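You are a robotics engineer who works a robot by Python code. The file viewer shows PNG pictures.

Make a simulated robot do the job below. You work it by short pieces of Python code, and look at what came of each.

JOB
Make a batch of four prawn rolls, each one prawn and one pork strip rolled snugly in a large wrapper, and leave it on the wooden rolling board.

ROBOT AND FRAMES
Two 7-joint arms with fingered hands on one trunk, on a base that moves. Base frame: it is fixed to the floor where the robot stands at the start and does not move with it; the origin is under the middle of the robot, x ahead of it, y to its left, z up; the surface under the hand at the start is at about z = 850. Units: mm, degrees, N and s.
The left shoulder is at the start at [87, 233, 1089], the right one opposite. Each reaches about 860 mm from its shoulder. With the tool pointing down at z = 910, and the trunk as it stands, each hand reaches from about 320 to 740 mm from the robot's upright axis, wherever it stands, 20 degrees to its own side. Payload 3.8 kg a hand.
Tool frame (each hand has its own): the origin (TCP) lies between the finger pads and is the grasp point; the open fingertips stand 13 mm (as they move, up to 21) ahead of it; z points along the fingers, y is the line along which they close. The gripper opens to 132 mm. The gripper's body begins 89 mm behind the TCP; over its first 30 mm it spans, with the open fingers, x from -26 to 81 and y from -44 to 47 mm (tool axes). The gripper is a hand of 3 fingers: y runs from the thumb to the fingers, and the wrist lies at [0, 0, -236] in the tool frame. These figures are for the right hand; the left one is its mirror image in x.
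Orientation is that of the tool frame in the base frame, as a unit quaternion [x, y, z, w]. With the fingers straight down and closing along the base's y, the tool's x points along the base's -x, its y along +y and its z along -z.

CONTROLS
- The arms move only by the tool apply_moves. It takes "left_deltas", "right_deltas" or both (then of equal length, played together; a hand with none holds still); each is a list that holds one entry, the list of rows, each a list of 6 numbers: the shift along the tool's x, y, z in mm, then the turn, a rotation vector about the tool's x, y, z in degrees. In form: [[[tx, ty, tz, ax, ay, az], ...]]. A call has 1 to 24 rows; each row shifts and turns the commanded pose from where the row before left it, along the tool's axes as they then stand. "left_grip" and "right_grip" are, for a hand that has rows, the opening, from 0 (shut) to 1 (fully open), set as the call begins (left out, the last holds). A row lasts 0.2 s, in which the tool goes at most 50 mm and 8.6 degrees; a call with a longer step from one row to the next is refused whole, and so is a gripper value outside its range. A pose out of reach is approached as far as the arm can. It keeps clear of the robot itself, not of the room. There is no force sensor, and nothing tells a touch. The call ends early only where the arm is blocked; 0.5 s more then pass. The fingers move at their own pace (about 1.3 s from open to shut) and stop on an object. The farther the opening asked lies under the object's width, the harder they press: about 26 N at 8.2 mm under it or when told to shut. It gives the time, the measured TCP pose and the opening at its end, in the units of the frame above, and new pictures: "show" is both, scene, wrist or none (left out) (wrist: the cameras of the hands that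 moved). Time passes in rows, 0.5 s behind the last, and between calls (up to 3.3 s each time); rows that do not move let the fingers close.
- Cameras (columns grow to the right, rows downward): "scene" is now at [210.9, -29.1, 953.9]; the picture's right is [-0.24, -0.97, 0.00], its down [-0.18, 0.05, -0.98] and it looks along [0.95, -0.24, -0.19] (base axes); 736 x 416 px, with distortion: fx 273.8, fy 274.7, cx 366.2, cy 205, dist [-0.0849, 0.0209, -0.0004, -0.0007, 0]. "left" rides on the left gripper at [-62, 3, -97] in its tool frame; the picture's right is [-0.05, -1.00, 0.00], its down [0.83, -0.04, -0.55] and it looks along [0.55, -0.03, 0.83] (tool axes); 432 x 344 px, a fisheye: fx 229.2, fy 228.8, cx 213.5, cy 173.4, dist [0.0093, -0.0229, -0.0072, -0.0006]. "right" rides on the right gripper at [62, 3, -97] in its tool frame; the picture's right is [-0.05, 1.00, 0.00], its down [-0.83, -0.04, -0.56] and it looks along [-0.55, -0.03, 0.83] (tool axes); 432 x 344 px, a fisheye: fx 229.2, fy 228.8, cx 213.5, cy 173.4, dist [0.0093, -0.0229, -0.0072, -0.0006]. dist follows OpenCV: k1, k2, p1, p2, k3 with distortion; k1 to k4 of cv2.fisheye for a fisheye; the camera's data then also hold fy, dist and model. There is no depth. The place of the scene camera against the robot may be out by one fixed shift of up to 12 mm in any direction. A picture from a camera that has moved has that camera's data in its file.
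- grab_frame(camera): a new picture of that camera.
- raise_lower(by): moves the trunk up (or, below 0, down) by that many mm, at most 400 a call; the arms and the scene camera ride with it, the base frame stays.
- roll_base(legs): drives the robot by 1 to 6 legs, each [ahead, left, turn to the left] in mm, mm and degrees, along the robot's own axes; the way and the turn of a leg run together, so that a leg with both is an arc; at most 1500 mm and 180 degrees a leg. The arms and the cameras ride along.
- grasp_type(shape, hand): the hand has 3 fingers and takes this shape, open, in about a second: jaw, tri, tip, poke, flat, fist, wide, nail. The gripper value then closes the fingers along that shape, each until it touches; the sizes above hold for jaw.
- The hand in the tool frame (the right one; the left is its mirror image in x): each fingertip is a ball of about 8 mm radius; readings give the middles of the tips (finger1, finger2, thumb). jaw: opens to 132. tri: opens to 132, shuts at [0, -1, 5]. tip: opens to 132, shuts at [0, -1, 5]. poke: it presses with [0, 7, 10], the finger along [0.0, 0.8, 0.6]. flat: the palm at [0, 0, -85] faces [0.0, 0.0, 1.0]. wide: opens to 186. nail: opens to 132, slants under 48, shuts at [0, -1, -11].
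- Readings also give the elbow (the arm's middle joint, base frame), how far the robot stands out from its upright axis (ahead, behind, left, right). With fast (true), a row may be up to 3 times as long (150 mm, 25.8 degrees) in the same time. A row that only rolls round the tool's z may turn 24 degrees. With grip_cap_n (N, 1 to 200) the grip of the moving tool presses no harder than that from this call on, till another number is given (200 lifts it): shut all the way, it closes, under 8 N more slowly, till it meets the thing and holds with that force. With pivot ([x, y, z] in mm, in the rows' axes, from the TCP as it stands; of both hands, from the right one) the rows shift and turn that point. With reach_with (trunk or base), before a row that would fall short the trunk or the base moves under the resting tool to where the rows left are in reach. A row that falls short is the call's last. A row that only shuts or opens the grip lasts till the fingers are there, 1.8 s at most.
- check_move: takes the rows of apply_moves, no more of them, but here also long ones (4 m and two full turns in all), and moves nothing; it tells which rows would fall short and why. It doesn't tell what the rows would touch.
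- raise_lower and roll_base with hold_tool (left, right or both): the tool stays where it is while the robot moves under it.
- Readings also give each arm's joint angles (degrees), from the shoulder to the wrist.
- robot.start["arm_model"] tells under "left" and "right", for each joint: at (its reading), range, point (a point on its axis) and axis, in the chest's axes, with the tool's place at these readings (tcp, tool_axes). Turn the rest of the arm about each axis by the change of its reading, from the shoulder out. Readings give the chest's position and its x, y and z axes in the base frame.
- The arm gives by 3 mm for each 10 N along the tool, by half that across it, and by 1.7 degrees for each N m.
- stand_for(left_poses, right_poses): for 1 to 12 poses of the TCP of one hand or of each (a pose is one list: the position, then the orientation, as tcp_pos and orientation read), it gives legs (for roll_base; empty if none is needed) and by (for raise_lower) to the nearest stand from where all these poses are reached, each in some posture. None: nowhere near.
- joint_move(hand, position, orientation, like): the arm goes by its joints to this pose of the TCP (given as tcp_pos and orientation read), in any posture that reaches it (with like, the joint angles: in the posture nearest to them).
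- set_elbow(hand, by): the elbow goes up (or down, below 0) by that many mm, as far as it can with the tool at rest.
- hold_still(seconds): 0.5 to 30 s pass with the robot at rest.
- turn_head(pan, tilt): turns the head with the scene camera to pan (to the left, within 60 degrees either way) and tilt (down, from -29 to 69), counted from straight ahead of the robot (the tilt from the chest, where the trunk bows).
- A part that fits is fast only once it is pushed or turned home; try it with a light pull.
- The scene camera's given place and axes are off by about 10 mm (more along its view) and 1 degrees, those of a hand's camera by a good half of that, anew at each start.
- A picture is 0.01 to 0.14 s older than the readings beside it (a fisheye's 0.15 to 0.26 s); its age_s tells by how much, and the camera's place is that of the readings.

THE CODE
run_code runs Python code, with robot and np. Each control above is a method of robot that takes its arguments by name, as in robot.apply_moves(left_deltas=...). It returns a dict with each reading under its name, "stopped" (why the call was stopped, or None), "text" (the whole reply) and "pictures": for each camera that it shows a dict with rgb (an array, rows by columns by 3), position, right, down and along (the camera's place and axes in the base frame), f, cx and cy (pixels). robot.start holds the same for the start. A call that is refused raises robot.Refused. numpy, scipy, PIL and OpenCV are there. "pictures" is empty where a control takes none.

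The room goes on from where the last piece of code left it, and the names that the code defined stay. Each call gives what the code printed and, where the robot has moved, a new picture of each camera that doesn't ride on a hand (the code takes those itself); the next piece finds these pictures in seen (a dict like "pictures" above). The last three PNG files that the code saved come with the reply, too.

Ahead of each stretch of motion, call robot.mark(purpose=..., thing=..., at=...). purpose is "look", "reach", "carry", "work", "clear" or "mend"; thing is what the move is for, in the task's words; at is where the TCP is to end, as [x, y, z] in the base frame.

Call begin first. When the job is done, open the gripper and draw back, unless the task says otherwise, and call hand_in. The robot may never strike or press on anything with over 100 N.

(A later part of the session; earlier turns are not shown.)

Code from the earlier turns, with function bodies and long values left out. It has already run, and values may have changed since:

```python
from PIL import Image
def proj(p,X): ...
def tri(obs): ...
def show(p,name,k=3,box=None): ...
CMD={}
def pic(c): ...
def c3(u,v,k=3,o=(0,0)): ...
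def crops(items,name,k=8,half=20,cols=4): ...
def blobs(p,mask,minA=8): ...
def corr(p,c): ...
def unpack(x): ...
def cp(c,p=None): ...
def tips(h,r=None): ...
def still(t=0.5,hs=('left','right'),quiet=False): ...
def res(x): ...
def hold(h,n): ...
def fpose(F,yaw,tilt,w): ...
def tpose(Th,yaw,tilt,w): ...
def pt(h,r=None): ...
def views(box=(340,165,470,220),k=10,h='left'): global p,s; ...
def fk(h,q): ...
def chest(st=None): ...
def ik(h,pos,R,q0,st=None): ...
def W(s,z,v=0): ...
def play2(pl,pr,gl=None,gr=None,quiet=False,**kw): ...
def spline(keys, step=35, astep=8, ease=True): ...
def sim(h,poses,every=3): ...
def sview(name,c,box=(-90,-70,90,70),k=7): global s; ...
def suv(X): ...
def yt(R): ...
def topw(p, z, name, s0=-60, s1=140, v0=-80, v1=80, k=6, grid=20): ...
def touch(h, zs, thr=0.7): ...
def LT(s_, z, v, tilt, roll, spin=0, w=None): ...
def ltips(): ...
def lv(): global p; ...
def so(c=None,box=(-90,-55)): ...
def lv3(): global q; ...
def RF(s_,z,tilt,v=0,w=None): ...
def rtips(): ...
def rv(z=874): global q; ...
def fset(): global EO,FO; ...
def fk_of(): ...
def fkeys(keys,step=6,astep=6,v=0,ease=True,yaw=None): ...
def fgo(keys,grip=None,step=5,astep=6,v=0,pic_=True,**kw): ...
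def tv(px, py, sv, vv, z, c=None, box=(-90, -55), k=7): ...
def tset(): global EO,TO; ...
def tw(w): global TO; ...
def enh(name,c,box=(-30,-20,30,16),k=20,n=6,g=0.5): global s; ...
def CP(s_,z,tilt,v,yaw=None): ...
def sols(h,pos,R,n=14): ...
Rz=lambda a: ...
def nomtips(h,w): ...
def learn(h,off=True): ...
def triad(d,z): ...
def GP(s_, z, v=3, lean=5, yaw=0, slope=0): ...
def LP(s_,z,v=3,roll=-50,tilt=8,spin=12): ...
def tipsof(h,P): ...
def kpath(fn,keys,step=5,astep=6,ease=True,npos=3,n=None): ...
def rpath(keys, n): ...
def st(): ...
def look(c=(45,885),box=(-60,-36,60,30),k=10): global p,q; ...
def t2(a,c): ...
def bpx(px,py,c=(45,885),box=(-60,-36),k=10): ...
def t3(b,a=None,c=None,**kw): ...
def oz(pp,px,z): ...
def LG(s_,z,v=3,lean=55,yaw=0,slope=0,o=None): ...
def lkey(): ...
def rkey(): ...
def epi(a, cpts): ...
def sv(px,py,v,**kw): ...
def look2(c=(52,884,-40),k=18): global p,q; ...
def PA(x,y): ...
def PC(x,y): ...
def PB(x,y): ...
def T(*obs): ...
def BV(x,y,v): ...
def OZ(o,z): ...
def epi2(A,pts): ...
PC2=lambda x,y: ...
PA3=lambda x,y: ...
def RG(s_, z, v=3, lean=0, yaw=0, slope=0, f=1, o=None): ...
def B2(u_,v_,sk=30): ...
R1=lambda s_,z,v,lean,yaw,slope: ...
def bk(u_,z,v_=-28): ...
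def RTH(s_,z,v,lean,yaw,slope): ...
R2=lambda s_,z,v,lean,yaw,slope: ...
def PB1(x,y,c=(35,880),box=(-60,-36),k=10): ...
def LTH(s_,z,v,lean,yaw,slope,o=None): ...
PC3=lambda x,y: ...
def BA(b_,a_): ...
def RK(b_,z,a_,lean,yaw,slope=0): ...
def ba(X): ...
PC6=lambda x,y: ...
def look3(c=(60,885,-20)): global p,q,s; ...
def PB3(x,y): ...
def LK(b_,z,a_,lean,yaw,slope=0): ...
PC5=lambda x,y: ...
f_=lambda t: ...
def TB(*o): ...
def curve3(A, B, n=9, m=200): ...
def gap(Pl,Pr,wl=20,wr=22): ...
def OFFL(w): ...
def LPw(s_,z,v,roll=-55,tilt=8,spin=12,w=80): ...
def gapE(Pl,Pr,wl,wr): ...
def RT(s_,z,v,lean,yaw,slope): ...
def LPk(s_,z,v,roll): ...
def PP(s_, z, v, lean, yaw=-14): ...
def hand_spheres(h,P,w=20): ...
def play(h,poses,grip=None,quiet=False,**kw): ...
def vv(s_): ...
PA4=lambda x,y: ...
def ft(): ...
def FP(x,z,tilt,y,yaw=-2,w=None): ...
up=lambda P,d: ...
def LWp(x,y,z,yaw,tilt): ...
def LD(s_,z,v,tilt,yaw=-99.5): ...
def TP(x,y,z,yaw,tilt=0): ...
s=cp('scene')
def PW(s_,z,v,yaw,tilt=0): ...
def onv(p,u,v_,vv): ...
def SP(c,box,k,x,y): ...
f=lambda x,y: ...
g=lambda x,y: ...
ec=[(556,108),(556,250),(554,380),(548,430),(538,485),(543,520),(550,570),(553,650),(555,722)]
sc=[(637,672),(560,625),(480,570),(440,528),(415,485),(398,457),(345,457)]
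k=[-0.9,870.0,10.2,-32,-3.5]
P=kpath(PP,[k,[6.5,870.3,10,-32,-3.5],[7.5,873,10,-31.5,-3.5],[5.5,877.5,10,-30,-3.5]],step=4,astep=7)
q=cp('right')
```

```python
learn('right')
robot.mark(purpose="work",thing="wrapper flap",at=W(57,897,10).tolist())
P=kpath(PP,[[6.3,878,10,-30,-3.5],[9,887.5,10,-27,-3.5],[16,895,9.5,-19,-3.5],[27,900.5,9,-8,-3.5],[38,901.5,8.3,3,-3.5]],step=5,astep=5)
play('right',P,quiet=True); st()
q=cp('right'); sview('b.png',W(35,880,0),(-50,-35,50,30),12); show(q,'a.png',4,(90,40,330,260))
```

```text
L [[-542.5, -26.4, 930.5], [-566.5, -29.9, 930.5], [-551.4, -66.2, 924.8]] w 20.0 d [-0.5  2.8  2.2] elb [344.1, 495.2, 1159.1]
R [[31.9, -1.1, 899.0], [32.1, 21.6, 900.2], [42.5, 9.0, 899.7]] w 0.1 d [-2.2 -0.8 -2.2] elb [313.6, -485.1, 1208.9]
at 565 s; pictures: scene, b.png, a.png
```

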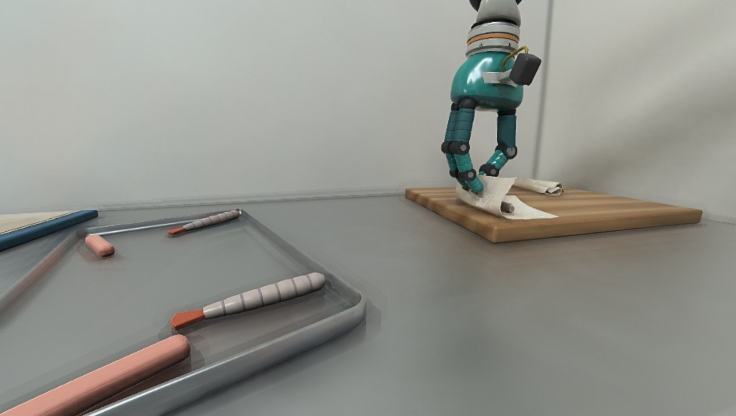

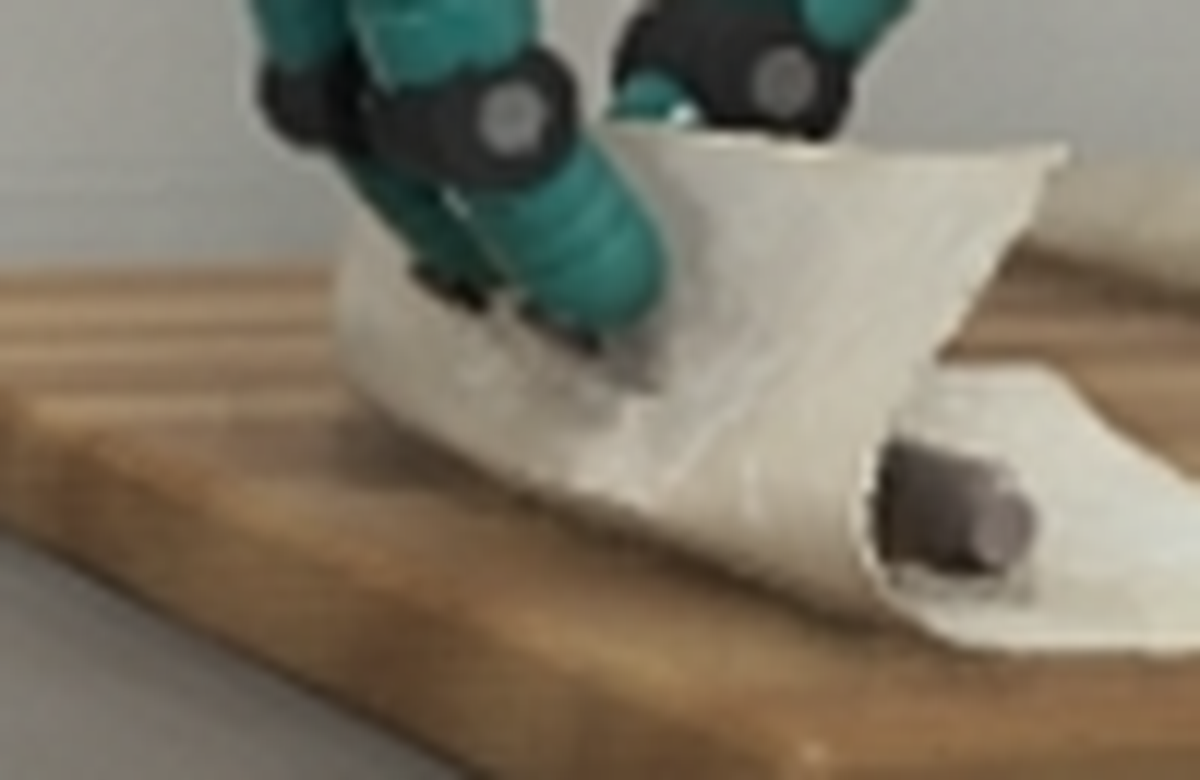

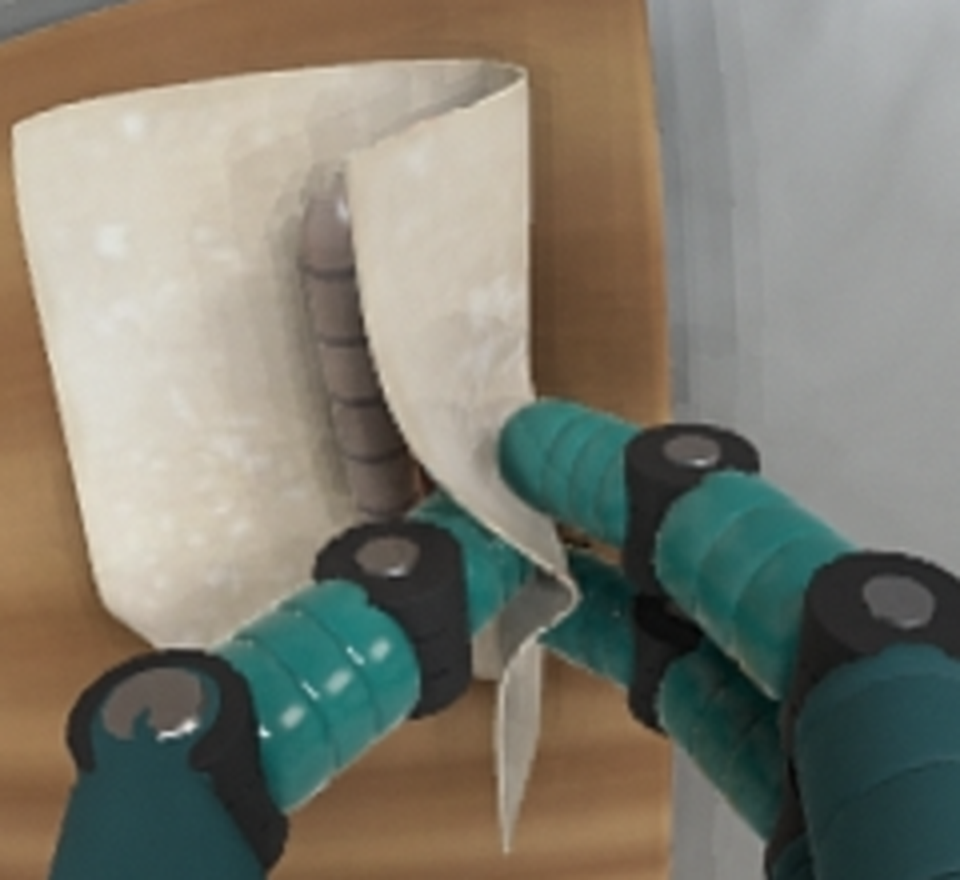

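```python
P=kpath(PP,[[38,901.5,8.3,3,-3.5],[47,900,8,13,-3.5],[54,897,7.5,22,-3.5],[59,894.5,7,27,-3.5]],step=5,astep=5)
sim('right',P)
play('right',P,quiet=True); st()
q=cp('right'); sview('b.png',W(50,880,0),(-50,-35,50,30),12); show(q,'a.png',4,(90,40,330,260)); topw(q,875,'c.png',0,130,-70,70,7,10)
```

```text
0 [ 557. -318.  904.] [ 139.   85. -114.  105.  113.  -71.  -41.] 0.0 [ 304. -493. 1206.]
3 [ 554. -331.  900.] [ 133.   94. -112.  104.  123.  -64.  -55.] 0.0 [ 265. -521. 1186.]
5 [ 552. -338.  897.] [ 130.   97. -112.  102.  130.  -61.  -63.] 0.0 [ 251. -530. 1177.]
L [[-542.6, -26.5, 930.4], [-566.6, -30.1, 930.4], [-551.4, -66.4, 924.7]] w 20.0 d [-0.4  2.7  2.3] elb [344.1, 495.2, 1159.1]
R [[53.0, -5.1, 894.3], [53.9, 17.6, 896.0], [62.4, 5.6, 892.7]] w 0.1 d [ 0.6 -0.5 -2. ] elb [250.1, -529.9, 1174.7]
at 566 s; pictures: scene, b.png, a.png, c.png
```

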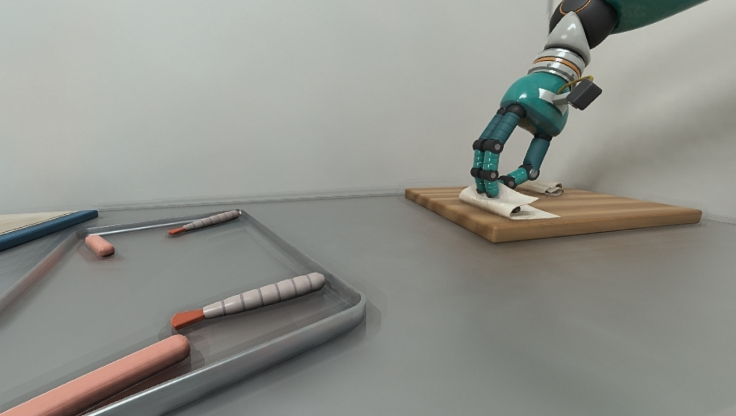

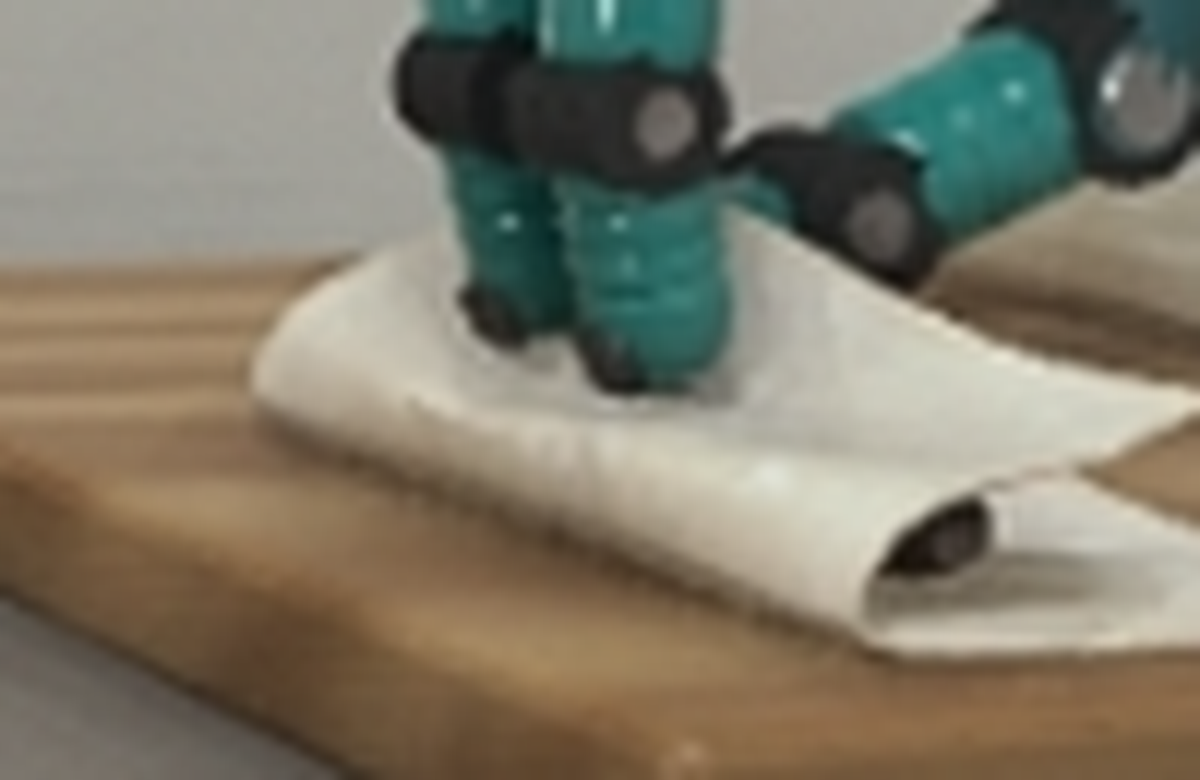

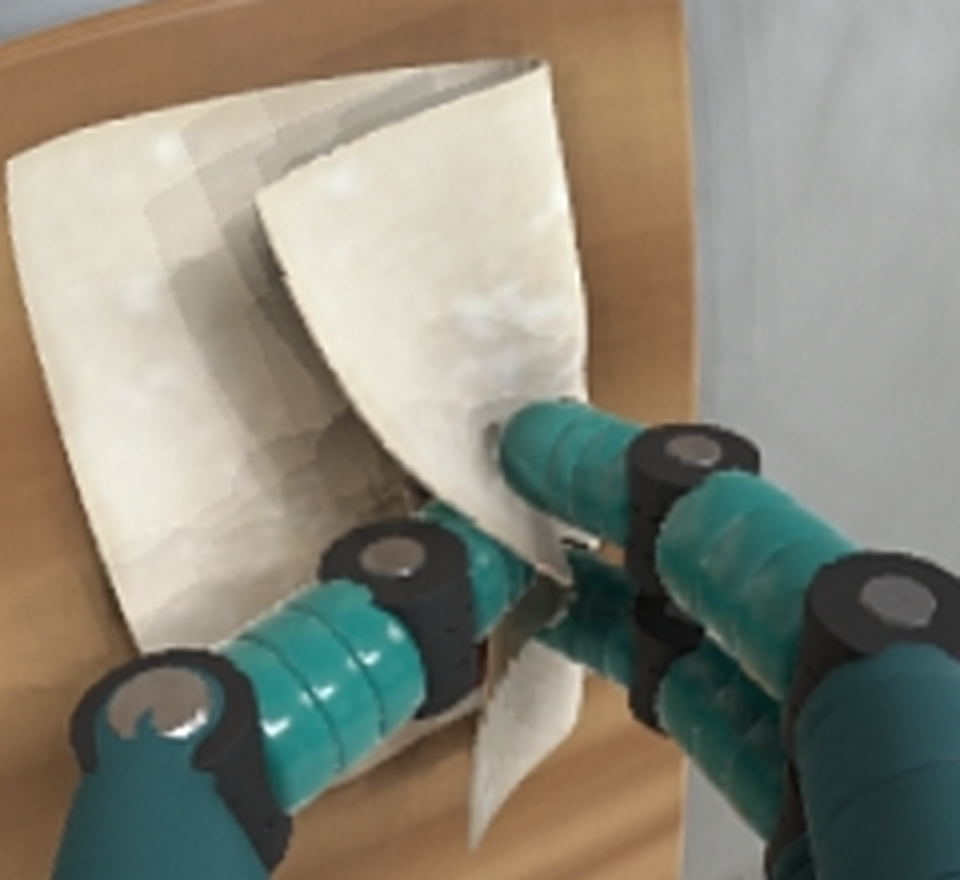

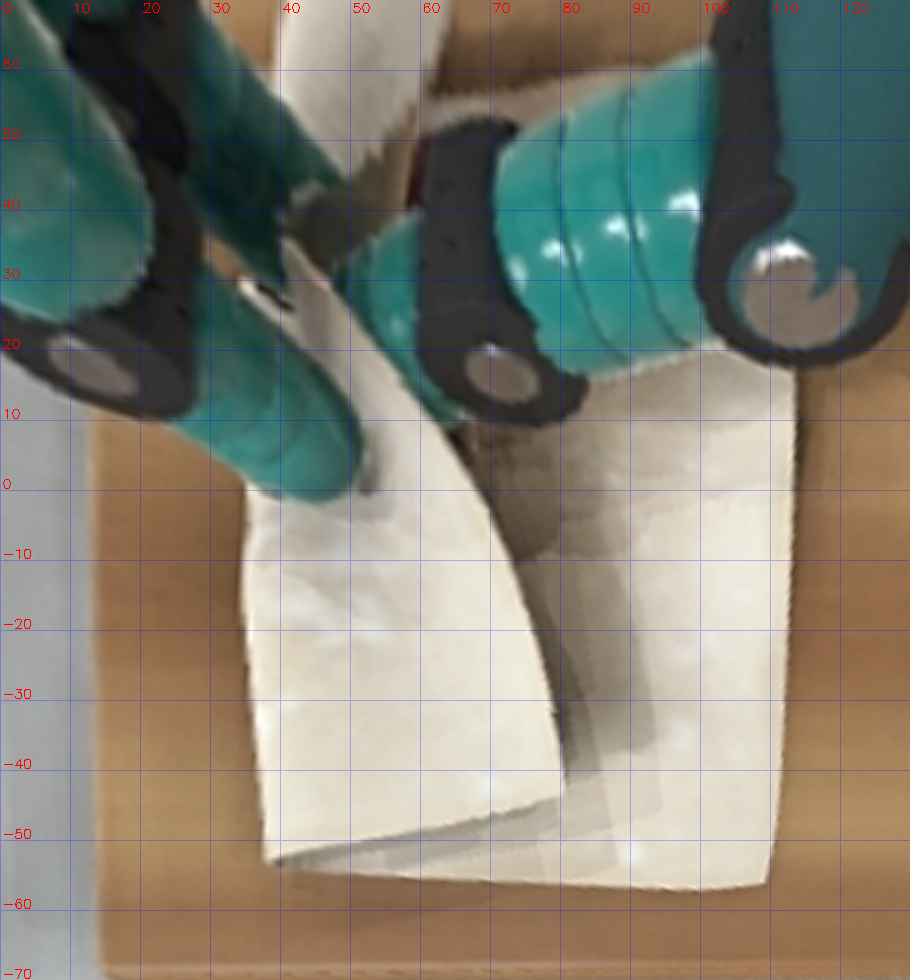

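```python
robot.mark(purpose="clear",thing="wrapper flap",at=W(70,908,6).tolist())
P=kpath(PP,[[59,894.5,7,27,-3.5],[66,896.5,7,23,-3.5],[71,900,7,15,-3.5],[71,905,7,8,-3.5]],step=7,astep=6,ease=False)
sim('right',P)
play('right',P,grip=26/132,grip_cap_n=200,quiet=True); st()
q=cp('right'); sview('b.png',W(55,880,0),(-50,-35,50,30),12); show(q,'a.png',4,(90,40,330,260)); topw(q,878,'c.png',0,130,-70,70,7,10)
```

```text
0 [ 551. -343.  898.] [ 130.   97. -110.  103.  126.  -63.  -61.] 0.0 [ 252. -529. 1178.]
3 [ 551. -348.  907.] [ 136.   91. -111.  104.  114.  -72.  -47.] 0.0 [ 280. -511. 1195.]
L [[-542.6, -26.3, 930.4], [-566.5, -29.8, 930.4], [-551.4, -66.1, 924.7]] w 20.0 d [-0.6  2.8  2.3] elb [344.1, 495.2, 1159.1]
R [[48.9, -2.3, 906.9], [50.3, 21.1, 906.5], [92.5, 7.5, 901.9]] w 26.7 d [-2.5 -0.6 -1.5] elb [278.9, -506.9, 1196.6]
at 568 s; pictures: scene, b.png, a.png, c.png
```

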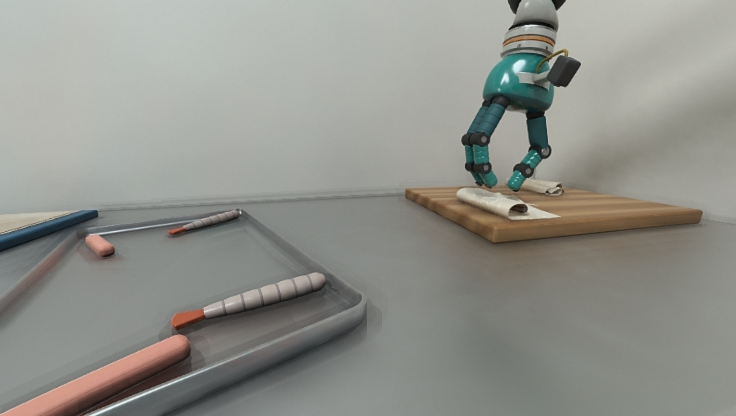

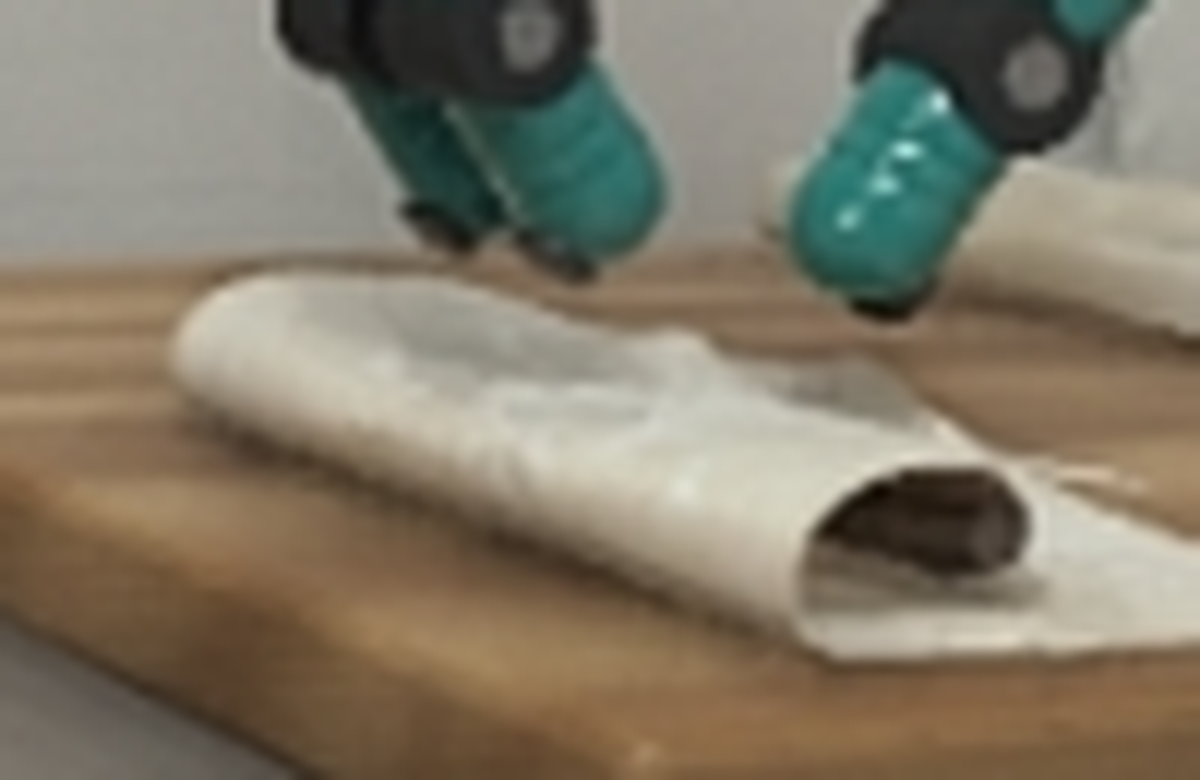

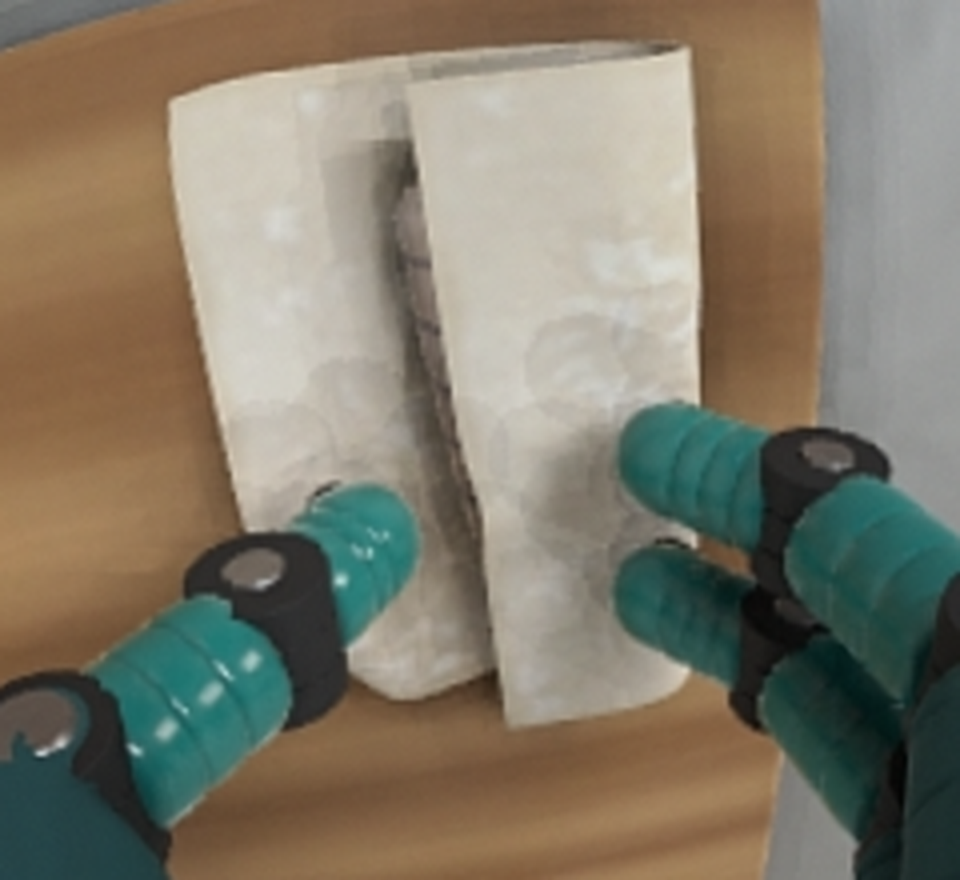

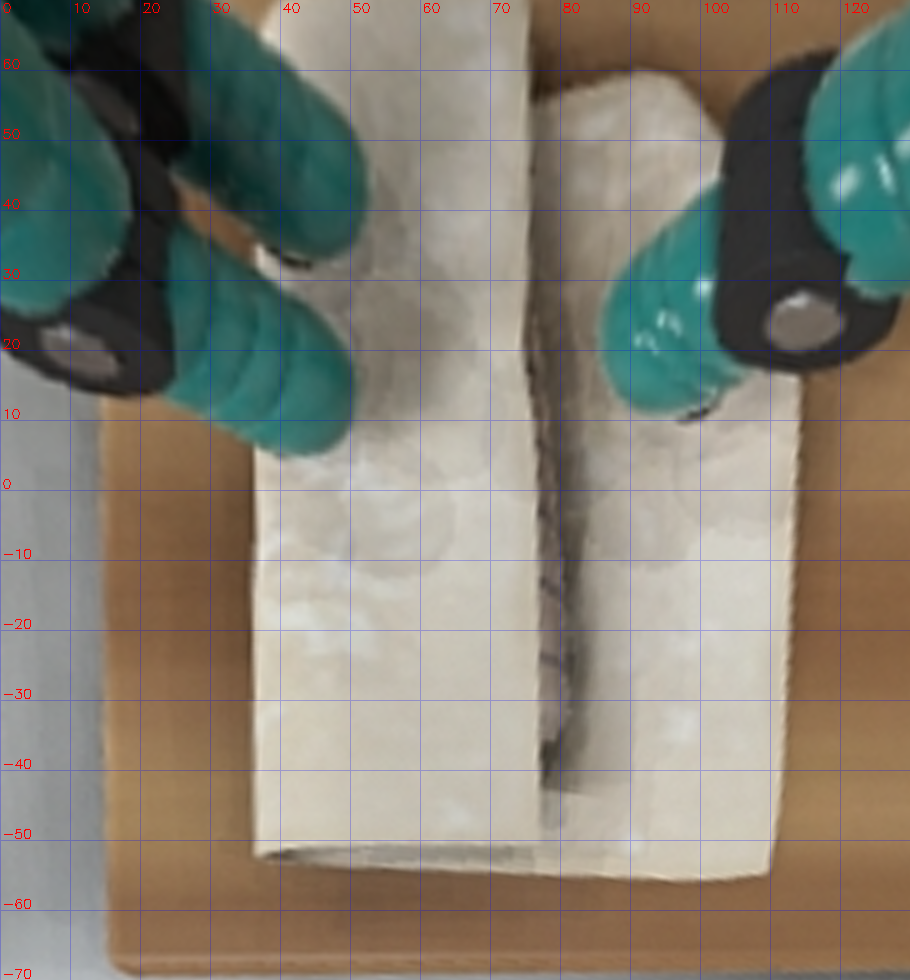

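```python
def gview(name,c,box,k,gam=0.5,n=4):
    global s
    ims=[cp('scene') for _ in range(n)]; s=ims[-1]; uv=proj(s,c)[0].astype(int)
    im=np.mean([i['rgb'].astype(float) for i in ims],0)[uv[1]+box[1]:uv[1]+box[3],uv[0]+box[0]:uv[0]+box[2]]
    im=255*(im/255)**gam; Image.fromarray(im.astype(np.uint8)).resize((im.shape[1]*k,im.shape[0]*k),Image.BICUBIC).save(name)
    return lambda x,y:(s,uv[0]+box[0]+x/k-0.5,uv[1]+box[1]+y/k-0.5)
f0=lambda x,y: SP(W(55,880,0),(-50,-35),12,x,y)
print('head',onv(*f0(995,537),-37),'rear',onv(*f0(802,590),-52),'top',onv(*f0(930,468),-52),'corner',onv(*f0(1145,487),-52))
f=gview('a.png',W(60,875,-45),(-22,-14,26,12),25)
print(suv(q['position']))
```

```text
head [ 73.1 -37.  875.6] rear [ 38.6 -52.  875.7] top [ 51.2 -52.  886.5] corner [ 75.9 -52.  883.7]
[  81.2  -62.1 1008.3]
at 568 s; pictures: a.png
```

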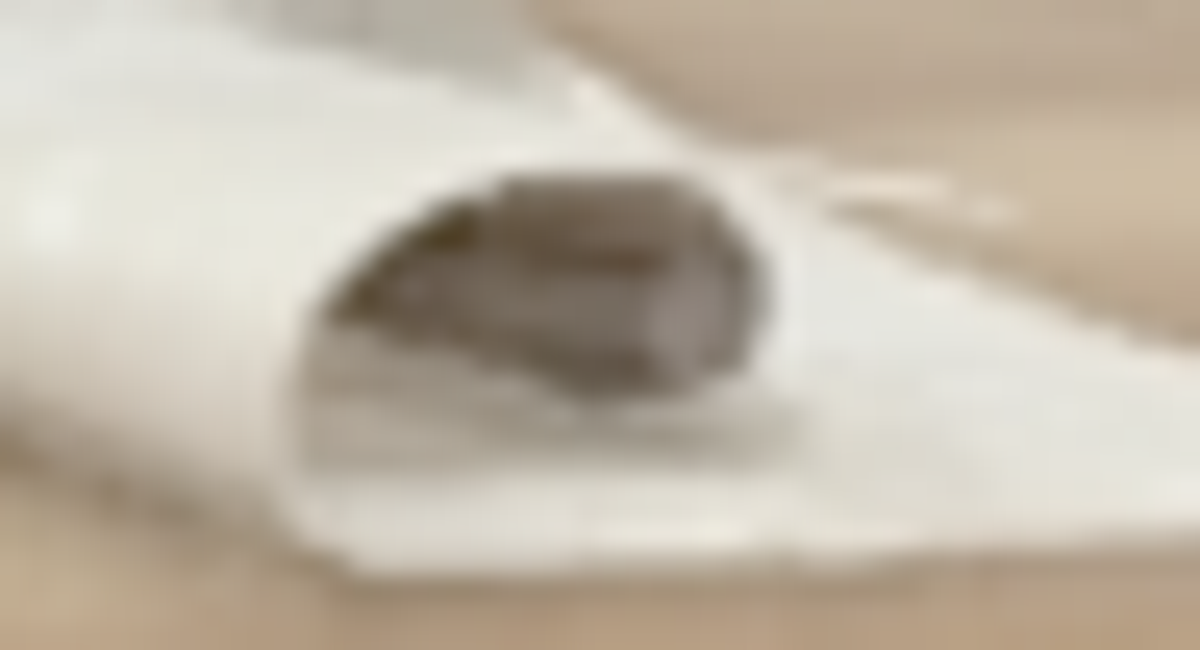

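```python
learn('right',False)
robot.mark(purpose="work",thing="prawn and pork in the wrapper",at=W(52,884,1).tolist())
P=kpath(PP,[[70.5,904.5,8,8,-2.5],[61,899,4,2,-2],[57.5,890,1,0,-1.5],[57.5,880,1,0,-1.5]],step=6,astep=6)
play('right',P,grip=52/132,quiet=True); st()
q=cp('right'); sview('b.png',W(55,880,0),(-50,-35,50,30),12); show(q,'a.png',4,(90,40,330,260)); topw(q,878,'c.png',0,130,-70,70,7,10)
```

```text
L [[-542.4, -26.5, 930.6], [-566.4, -30.0, 930.6], [-551.2, -66.3, 924.9]] w 20.0 d [-0.4  2.9  2.1] elb [344.1, 495.2, 1159.1]
R [[23.3, -11.4, 880.1], [23.2, 13.0, 880.5], [92.8, -0.3, 880.0]] w 52.2 d [-1.8 -0.3 -1.8] elb [305.8, -493.5, 1199.9]
at 569 s; pictures: scene, b.png, a.png, c.png
```

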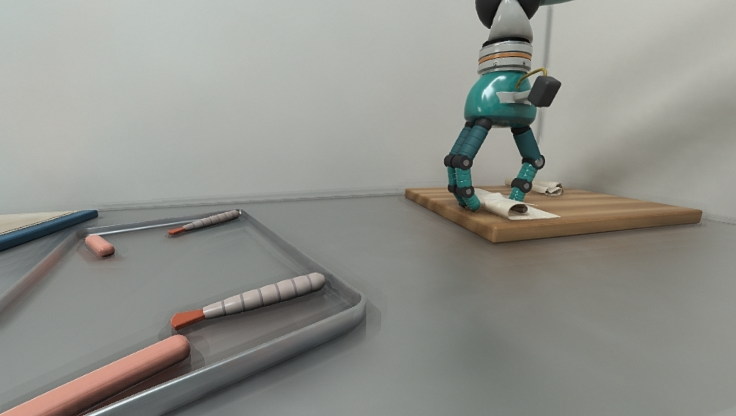

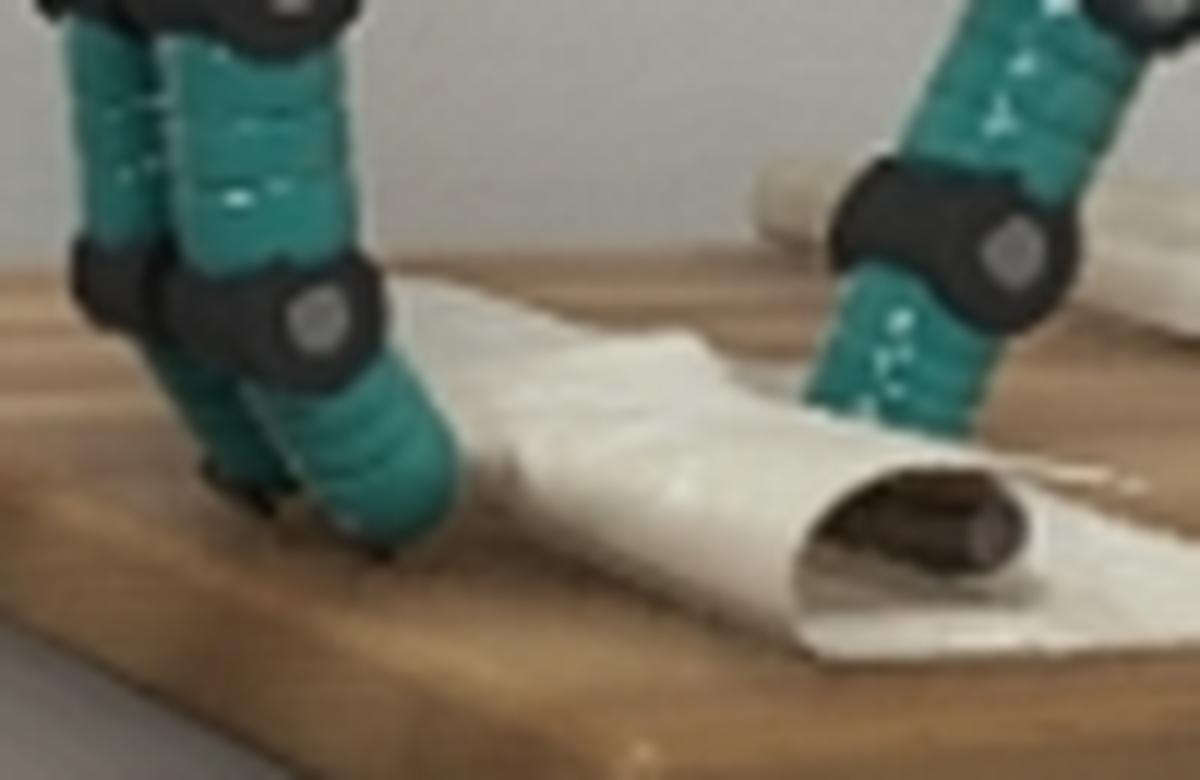

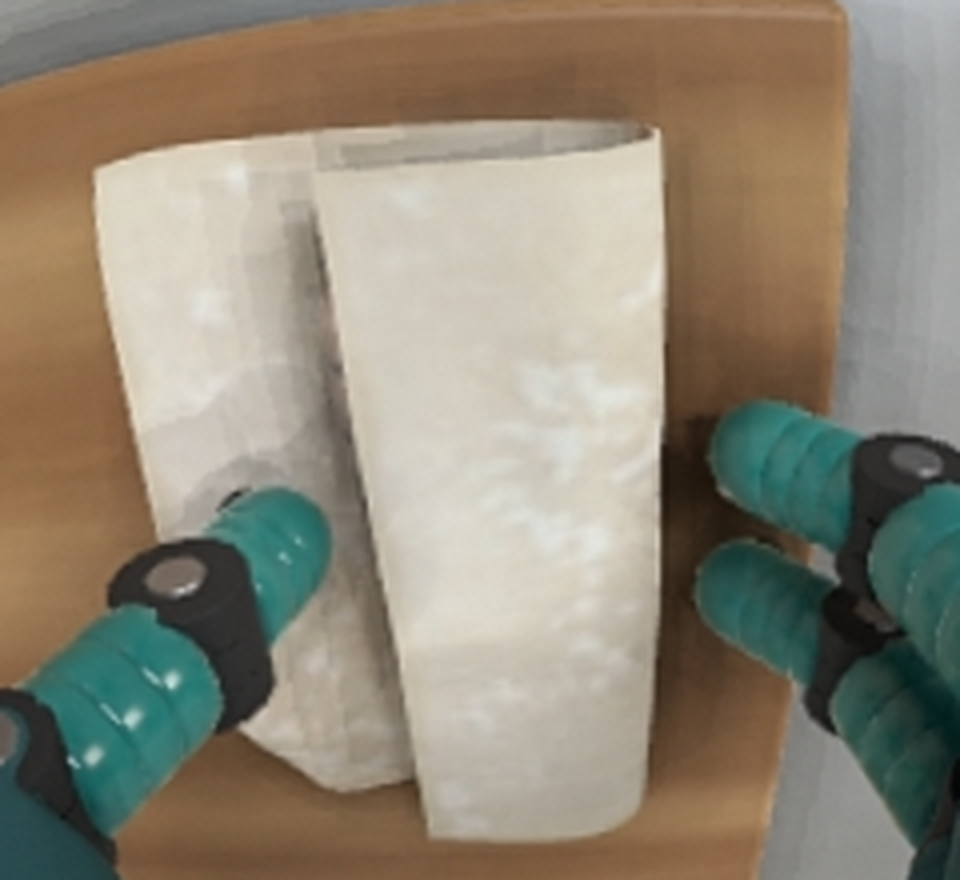

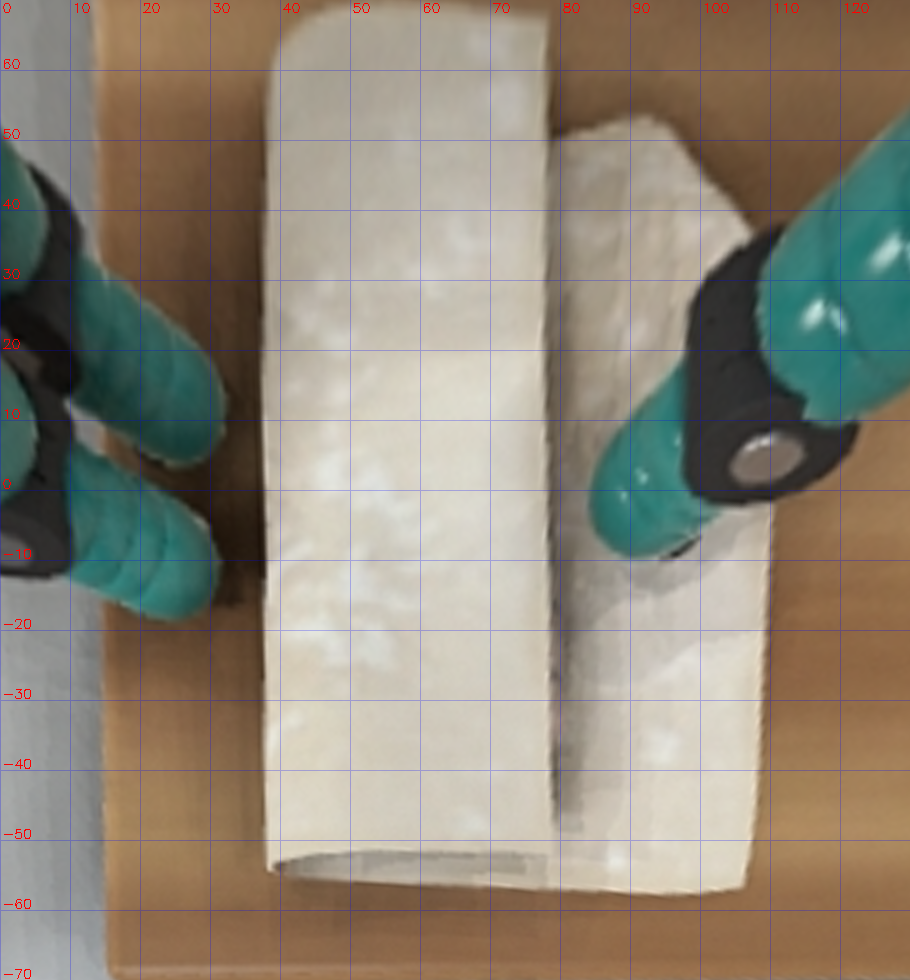

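```python
learn('right',False)
P=kpath(PP,[[58,880.2,0.5,0,-1.5],[56,879.7,0.5,0,-1.5]],n=4)
play('right',P,grip=32/132,grip_cap_n=2.5,quiet=True); st()
q=cp('right'); sview('b.png',W(55,880,0),(-50,-35,50,30),12); show(q,'a.png',4,(90,40,330,260)); topw(q,878,'c.png',0,130,-70,70,7,10)
```

```text
L [[-542.4, -26.6, 930.5], [-566.4, -30.1, 930.5], [-551.2, -66.4, 924.8]] w 20.0 d [-0.3  2.9  2.2] elb [344.1, 495.2, 1159.1]
R [[35.8, -13.0, 880.3], [33.4, 11.3, 879.5], [82.2, -2.4, 880.2]] w 31.3 d [ 0.6  0.5 -2.5] elb [309.9, -491.0, 1199.0]
at 571 s; pictures: scene, b.png, a.png, c.png
```

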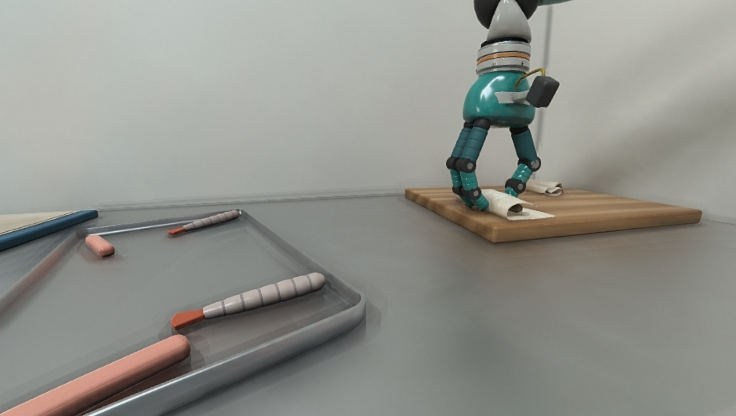

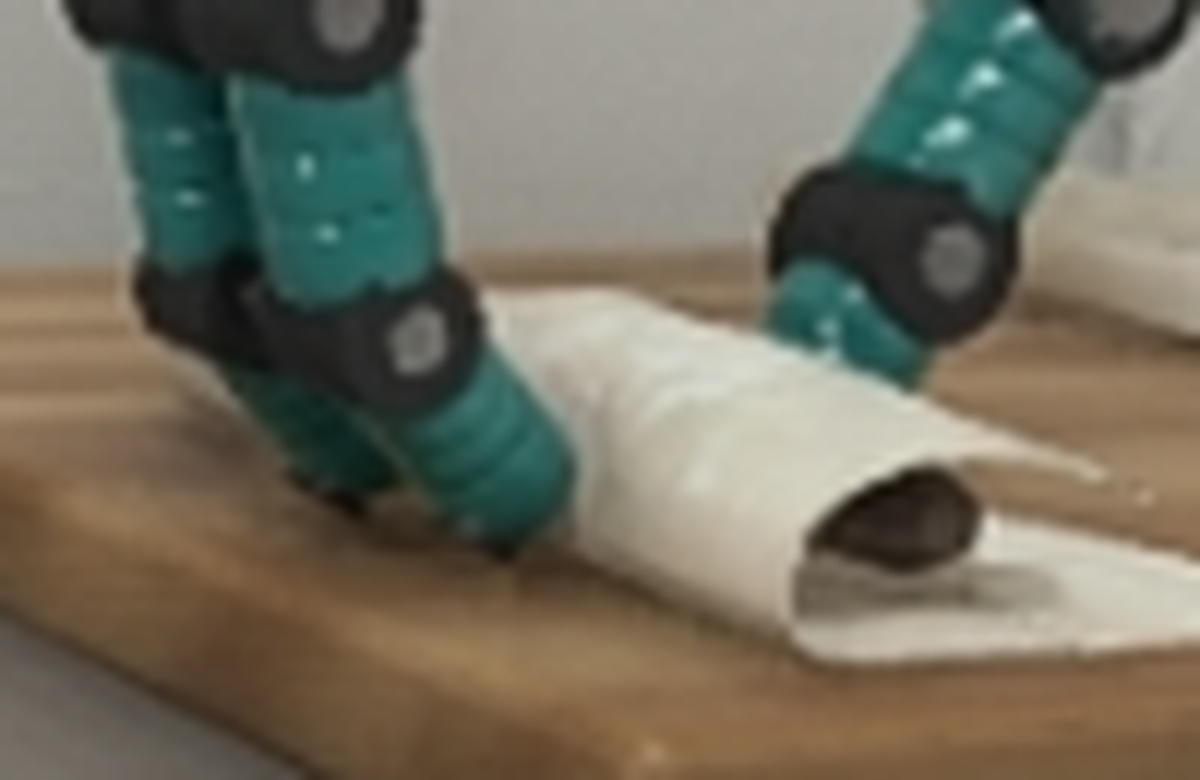

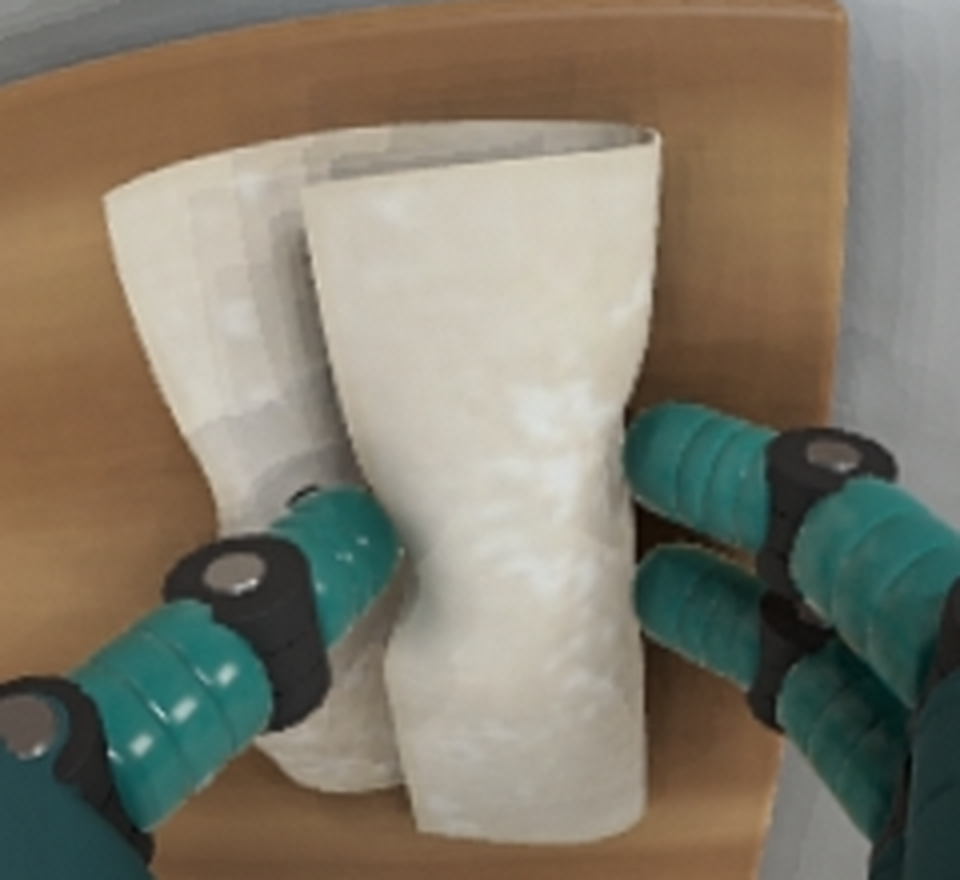

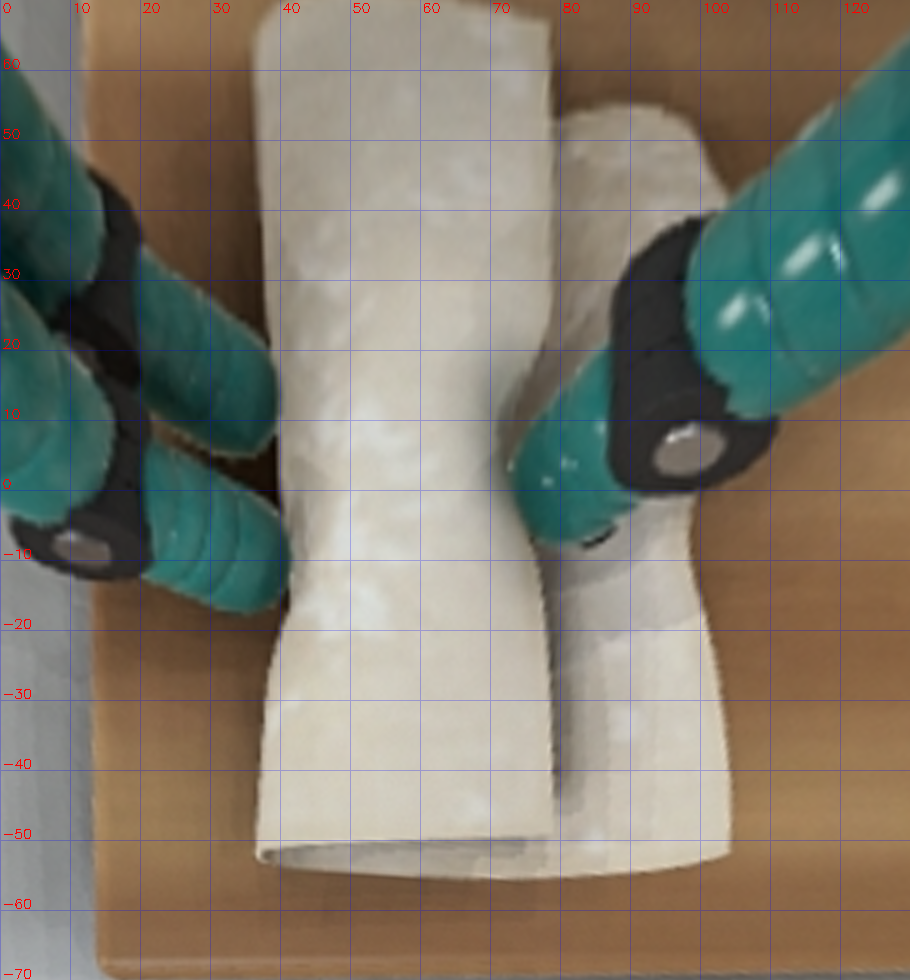

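```python
robot.mark(purpose="mend",thing="prawn in the wrapper",at=W(54,888,1).tolist())
learn('right',False)
P=kpath(PP,[[58.2,880,-1.5,0,-1.5],[56.5,882,-1.5,-5,-1.5],[54,884,-1.5,-10,-1.5]],n=5)
play('right',P,grip=27/132,grip_cap_n=2.5,quiet=True); st()
q=cp('right'); sview('b.png',W(55,880,0),(-50,-35,50,30),12); show(q,'a.png',4,(90,40,330,260)); topw(q,878,'c.png',0,130,-70,70,7,10)
```

```text
L [[-542.2, -26.4, 930.6], [-566.2, -30.0, 930.6], [-551.0, -66.3, 924.9]] w 20.0 d [-0.4  3.1  2.1] elb [342.1, 499.9, 1160.0]
R [[33.4, -11.9, 878.4], [31.1, 12.1, 878.8], [72.1, -0.8, 887.4]] w 24.4 d [-0.9 -1.4 -1.5] elb [335.4, -464.6, 1212.8]
at 573 s; pictures: scene, b.png, a.png, c.png
```

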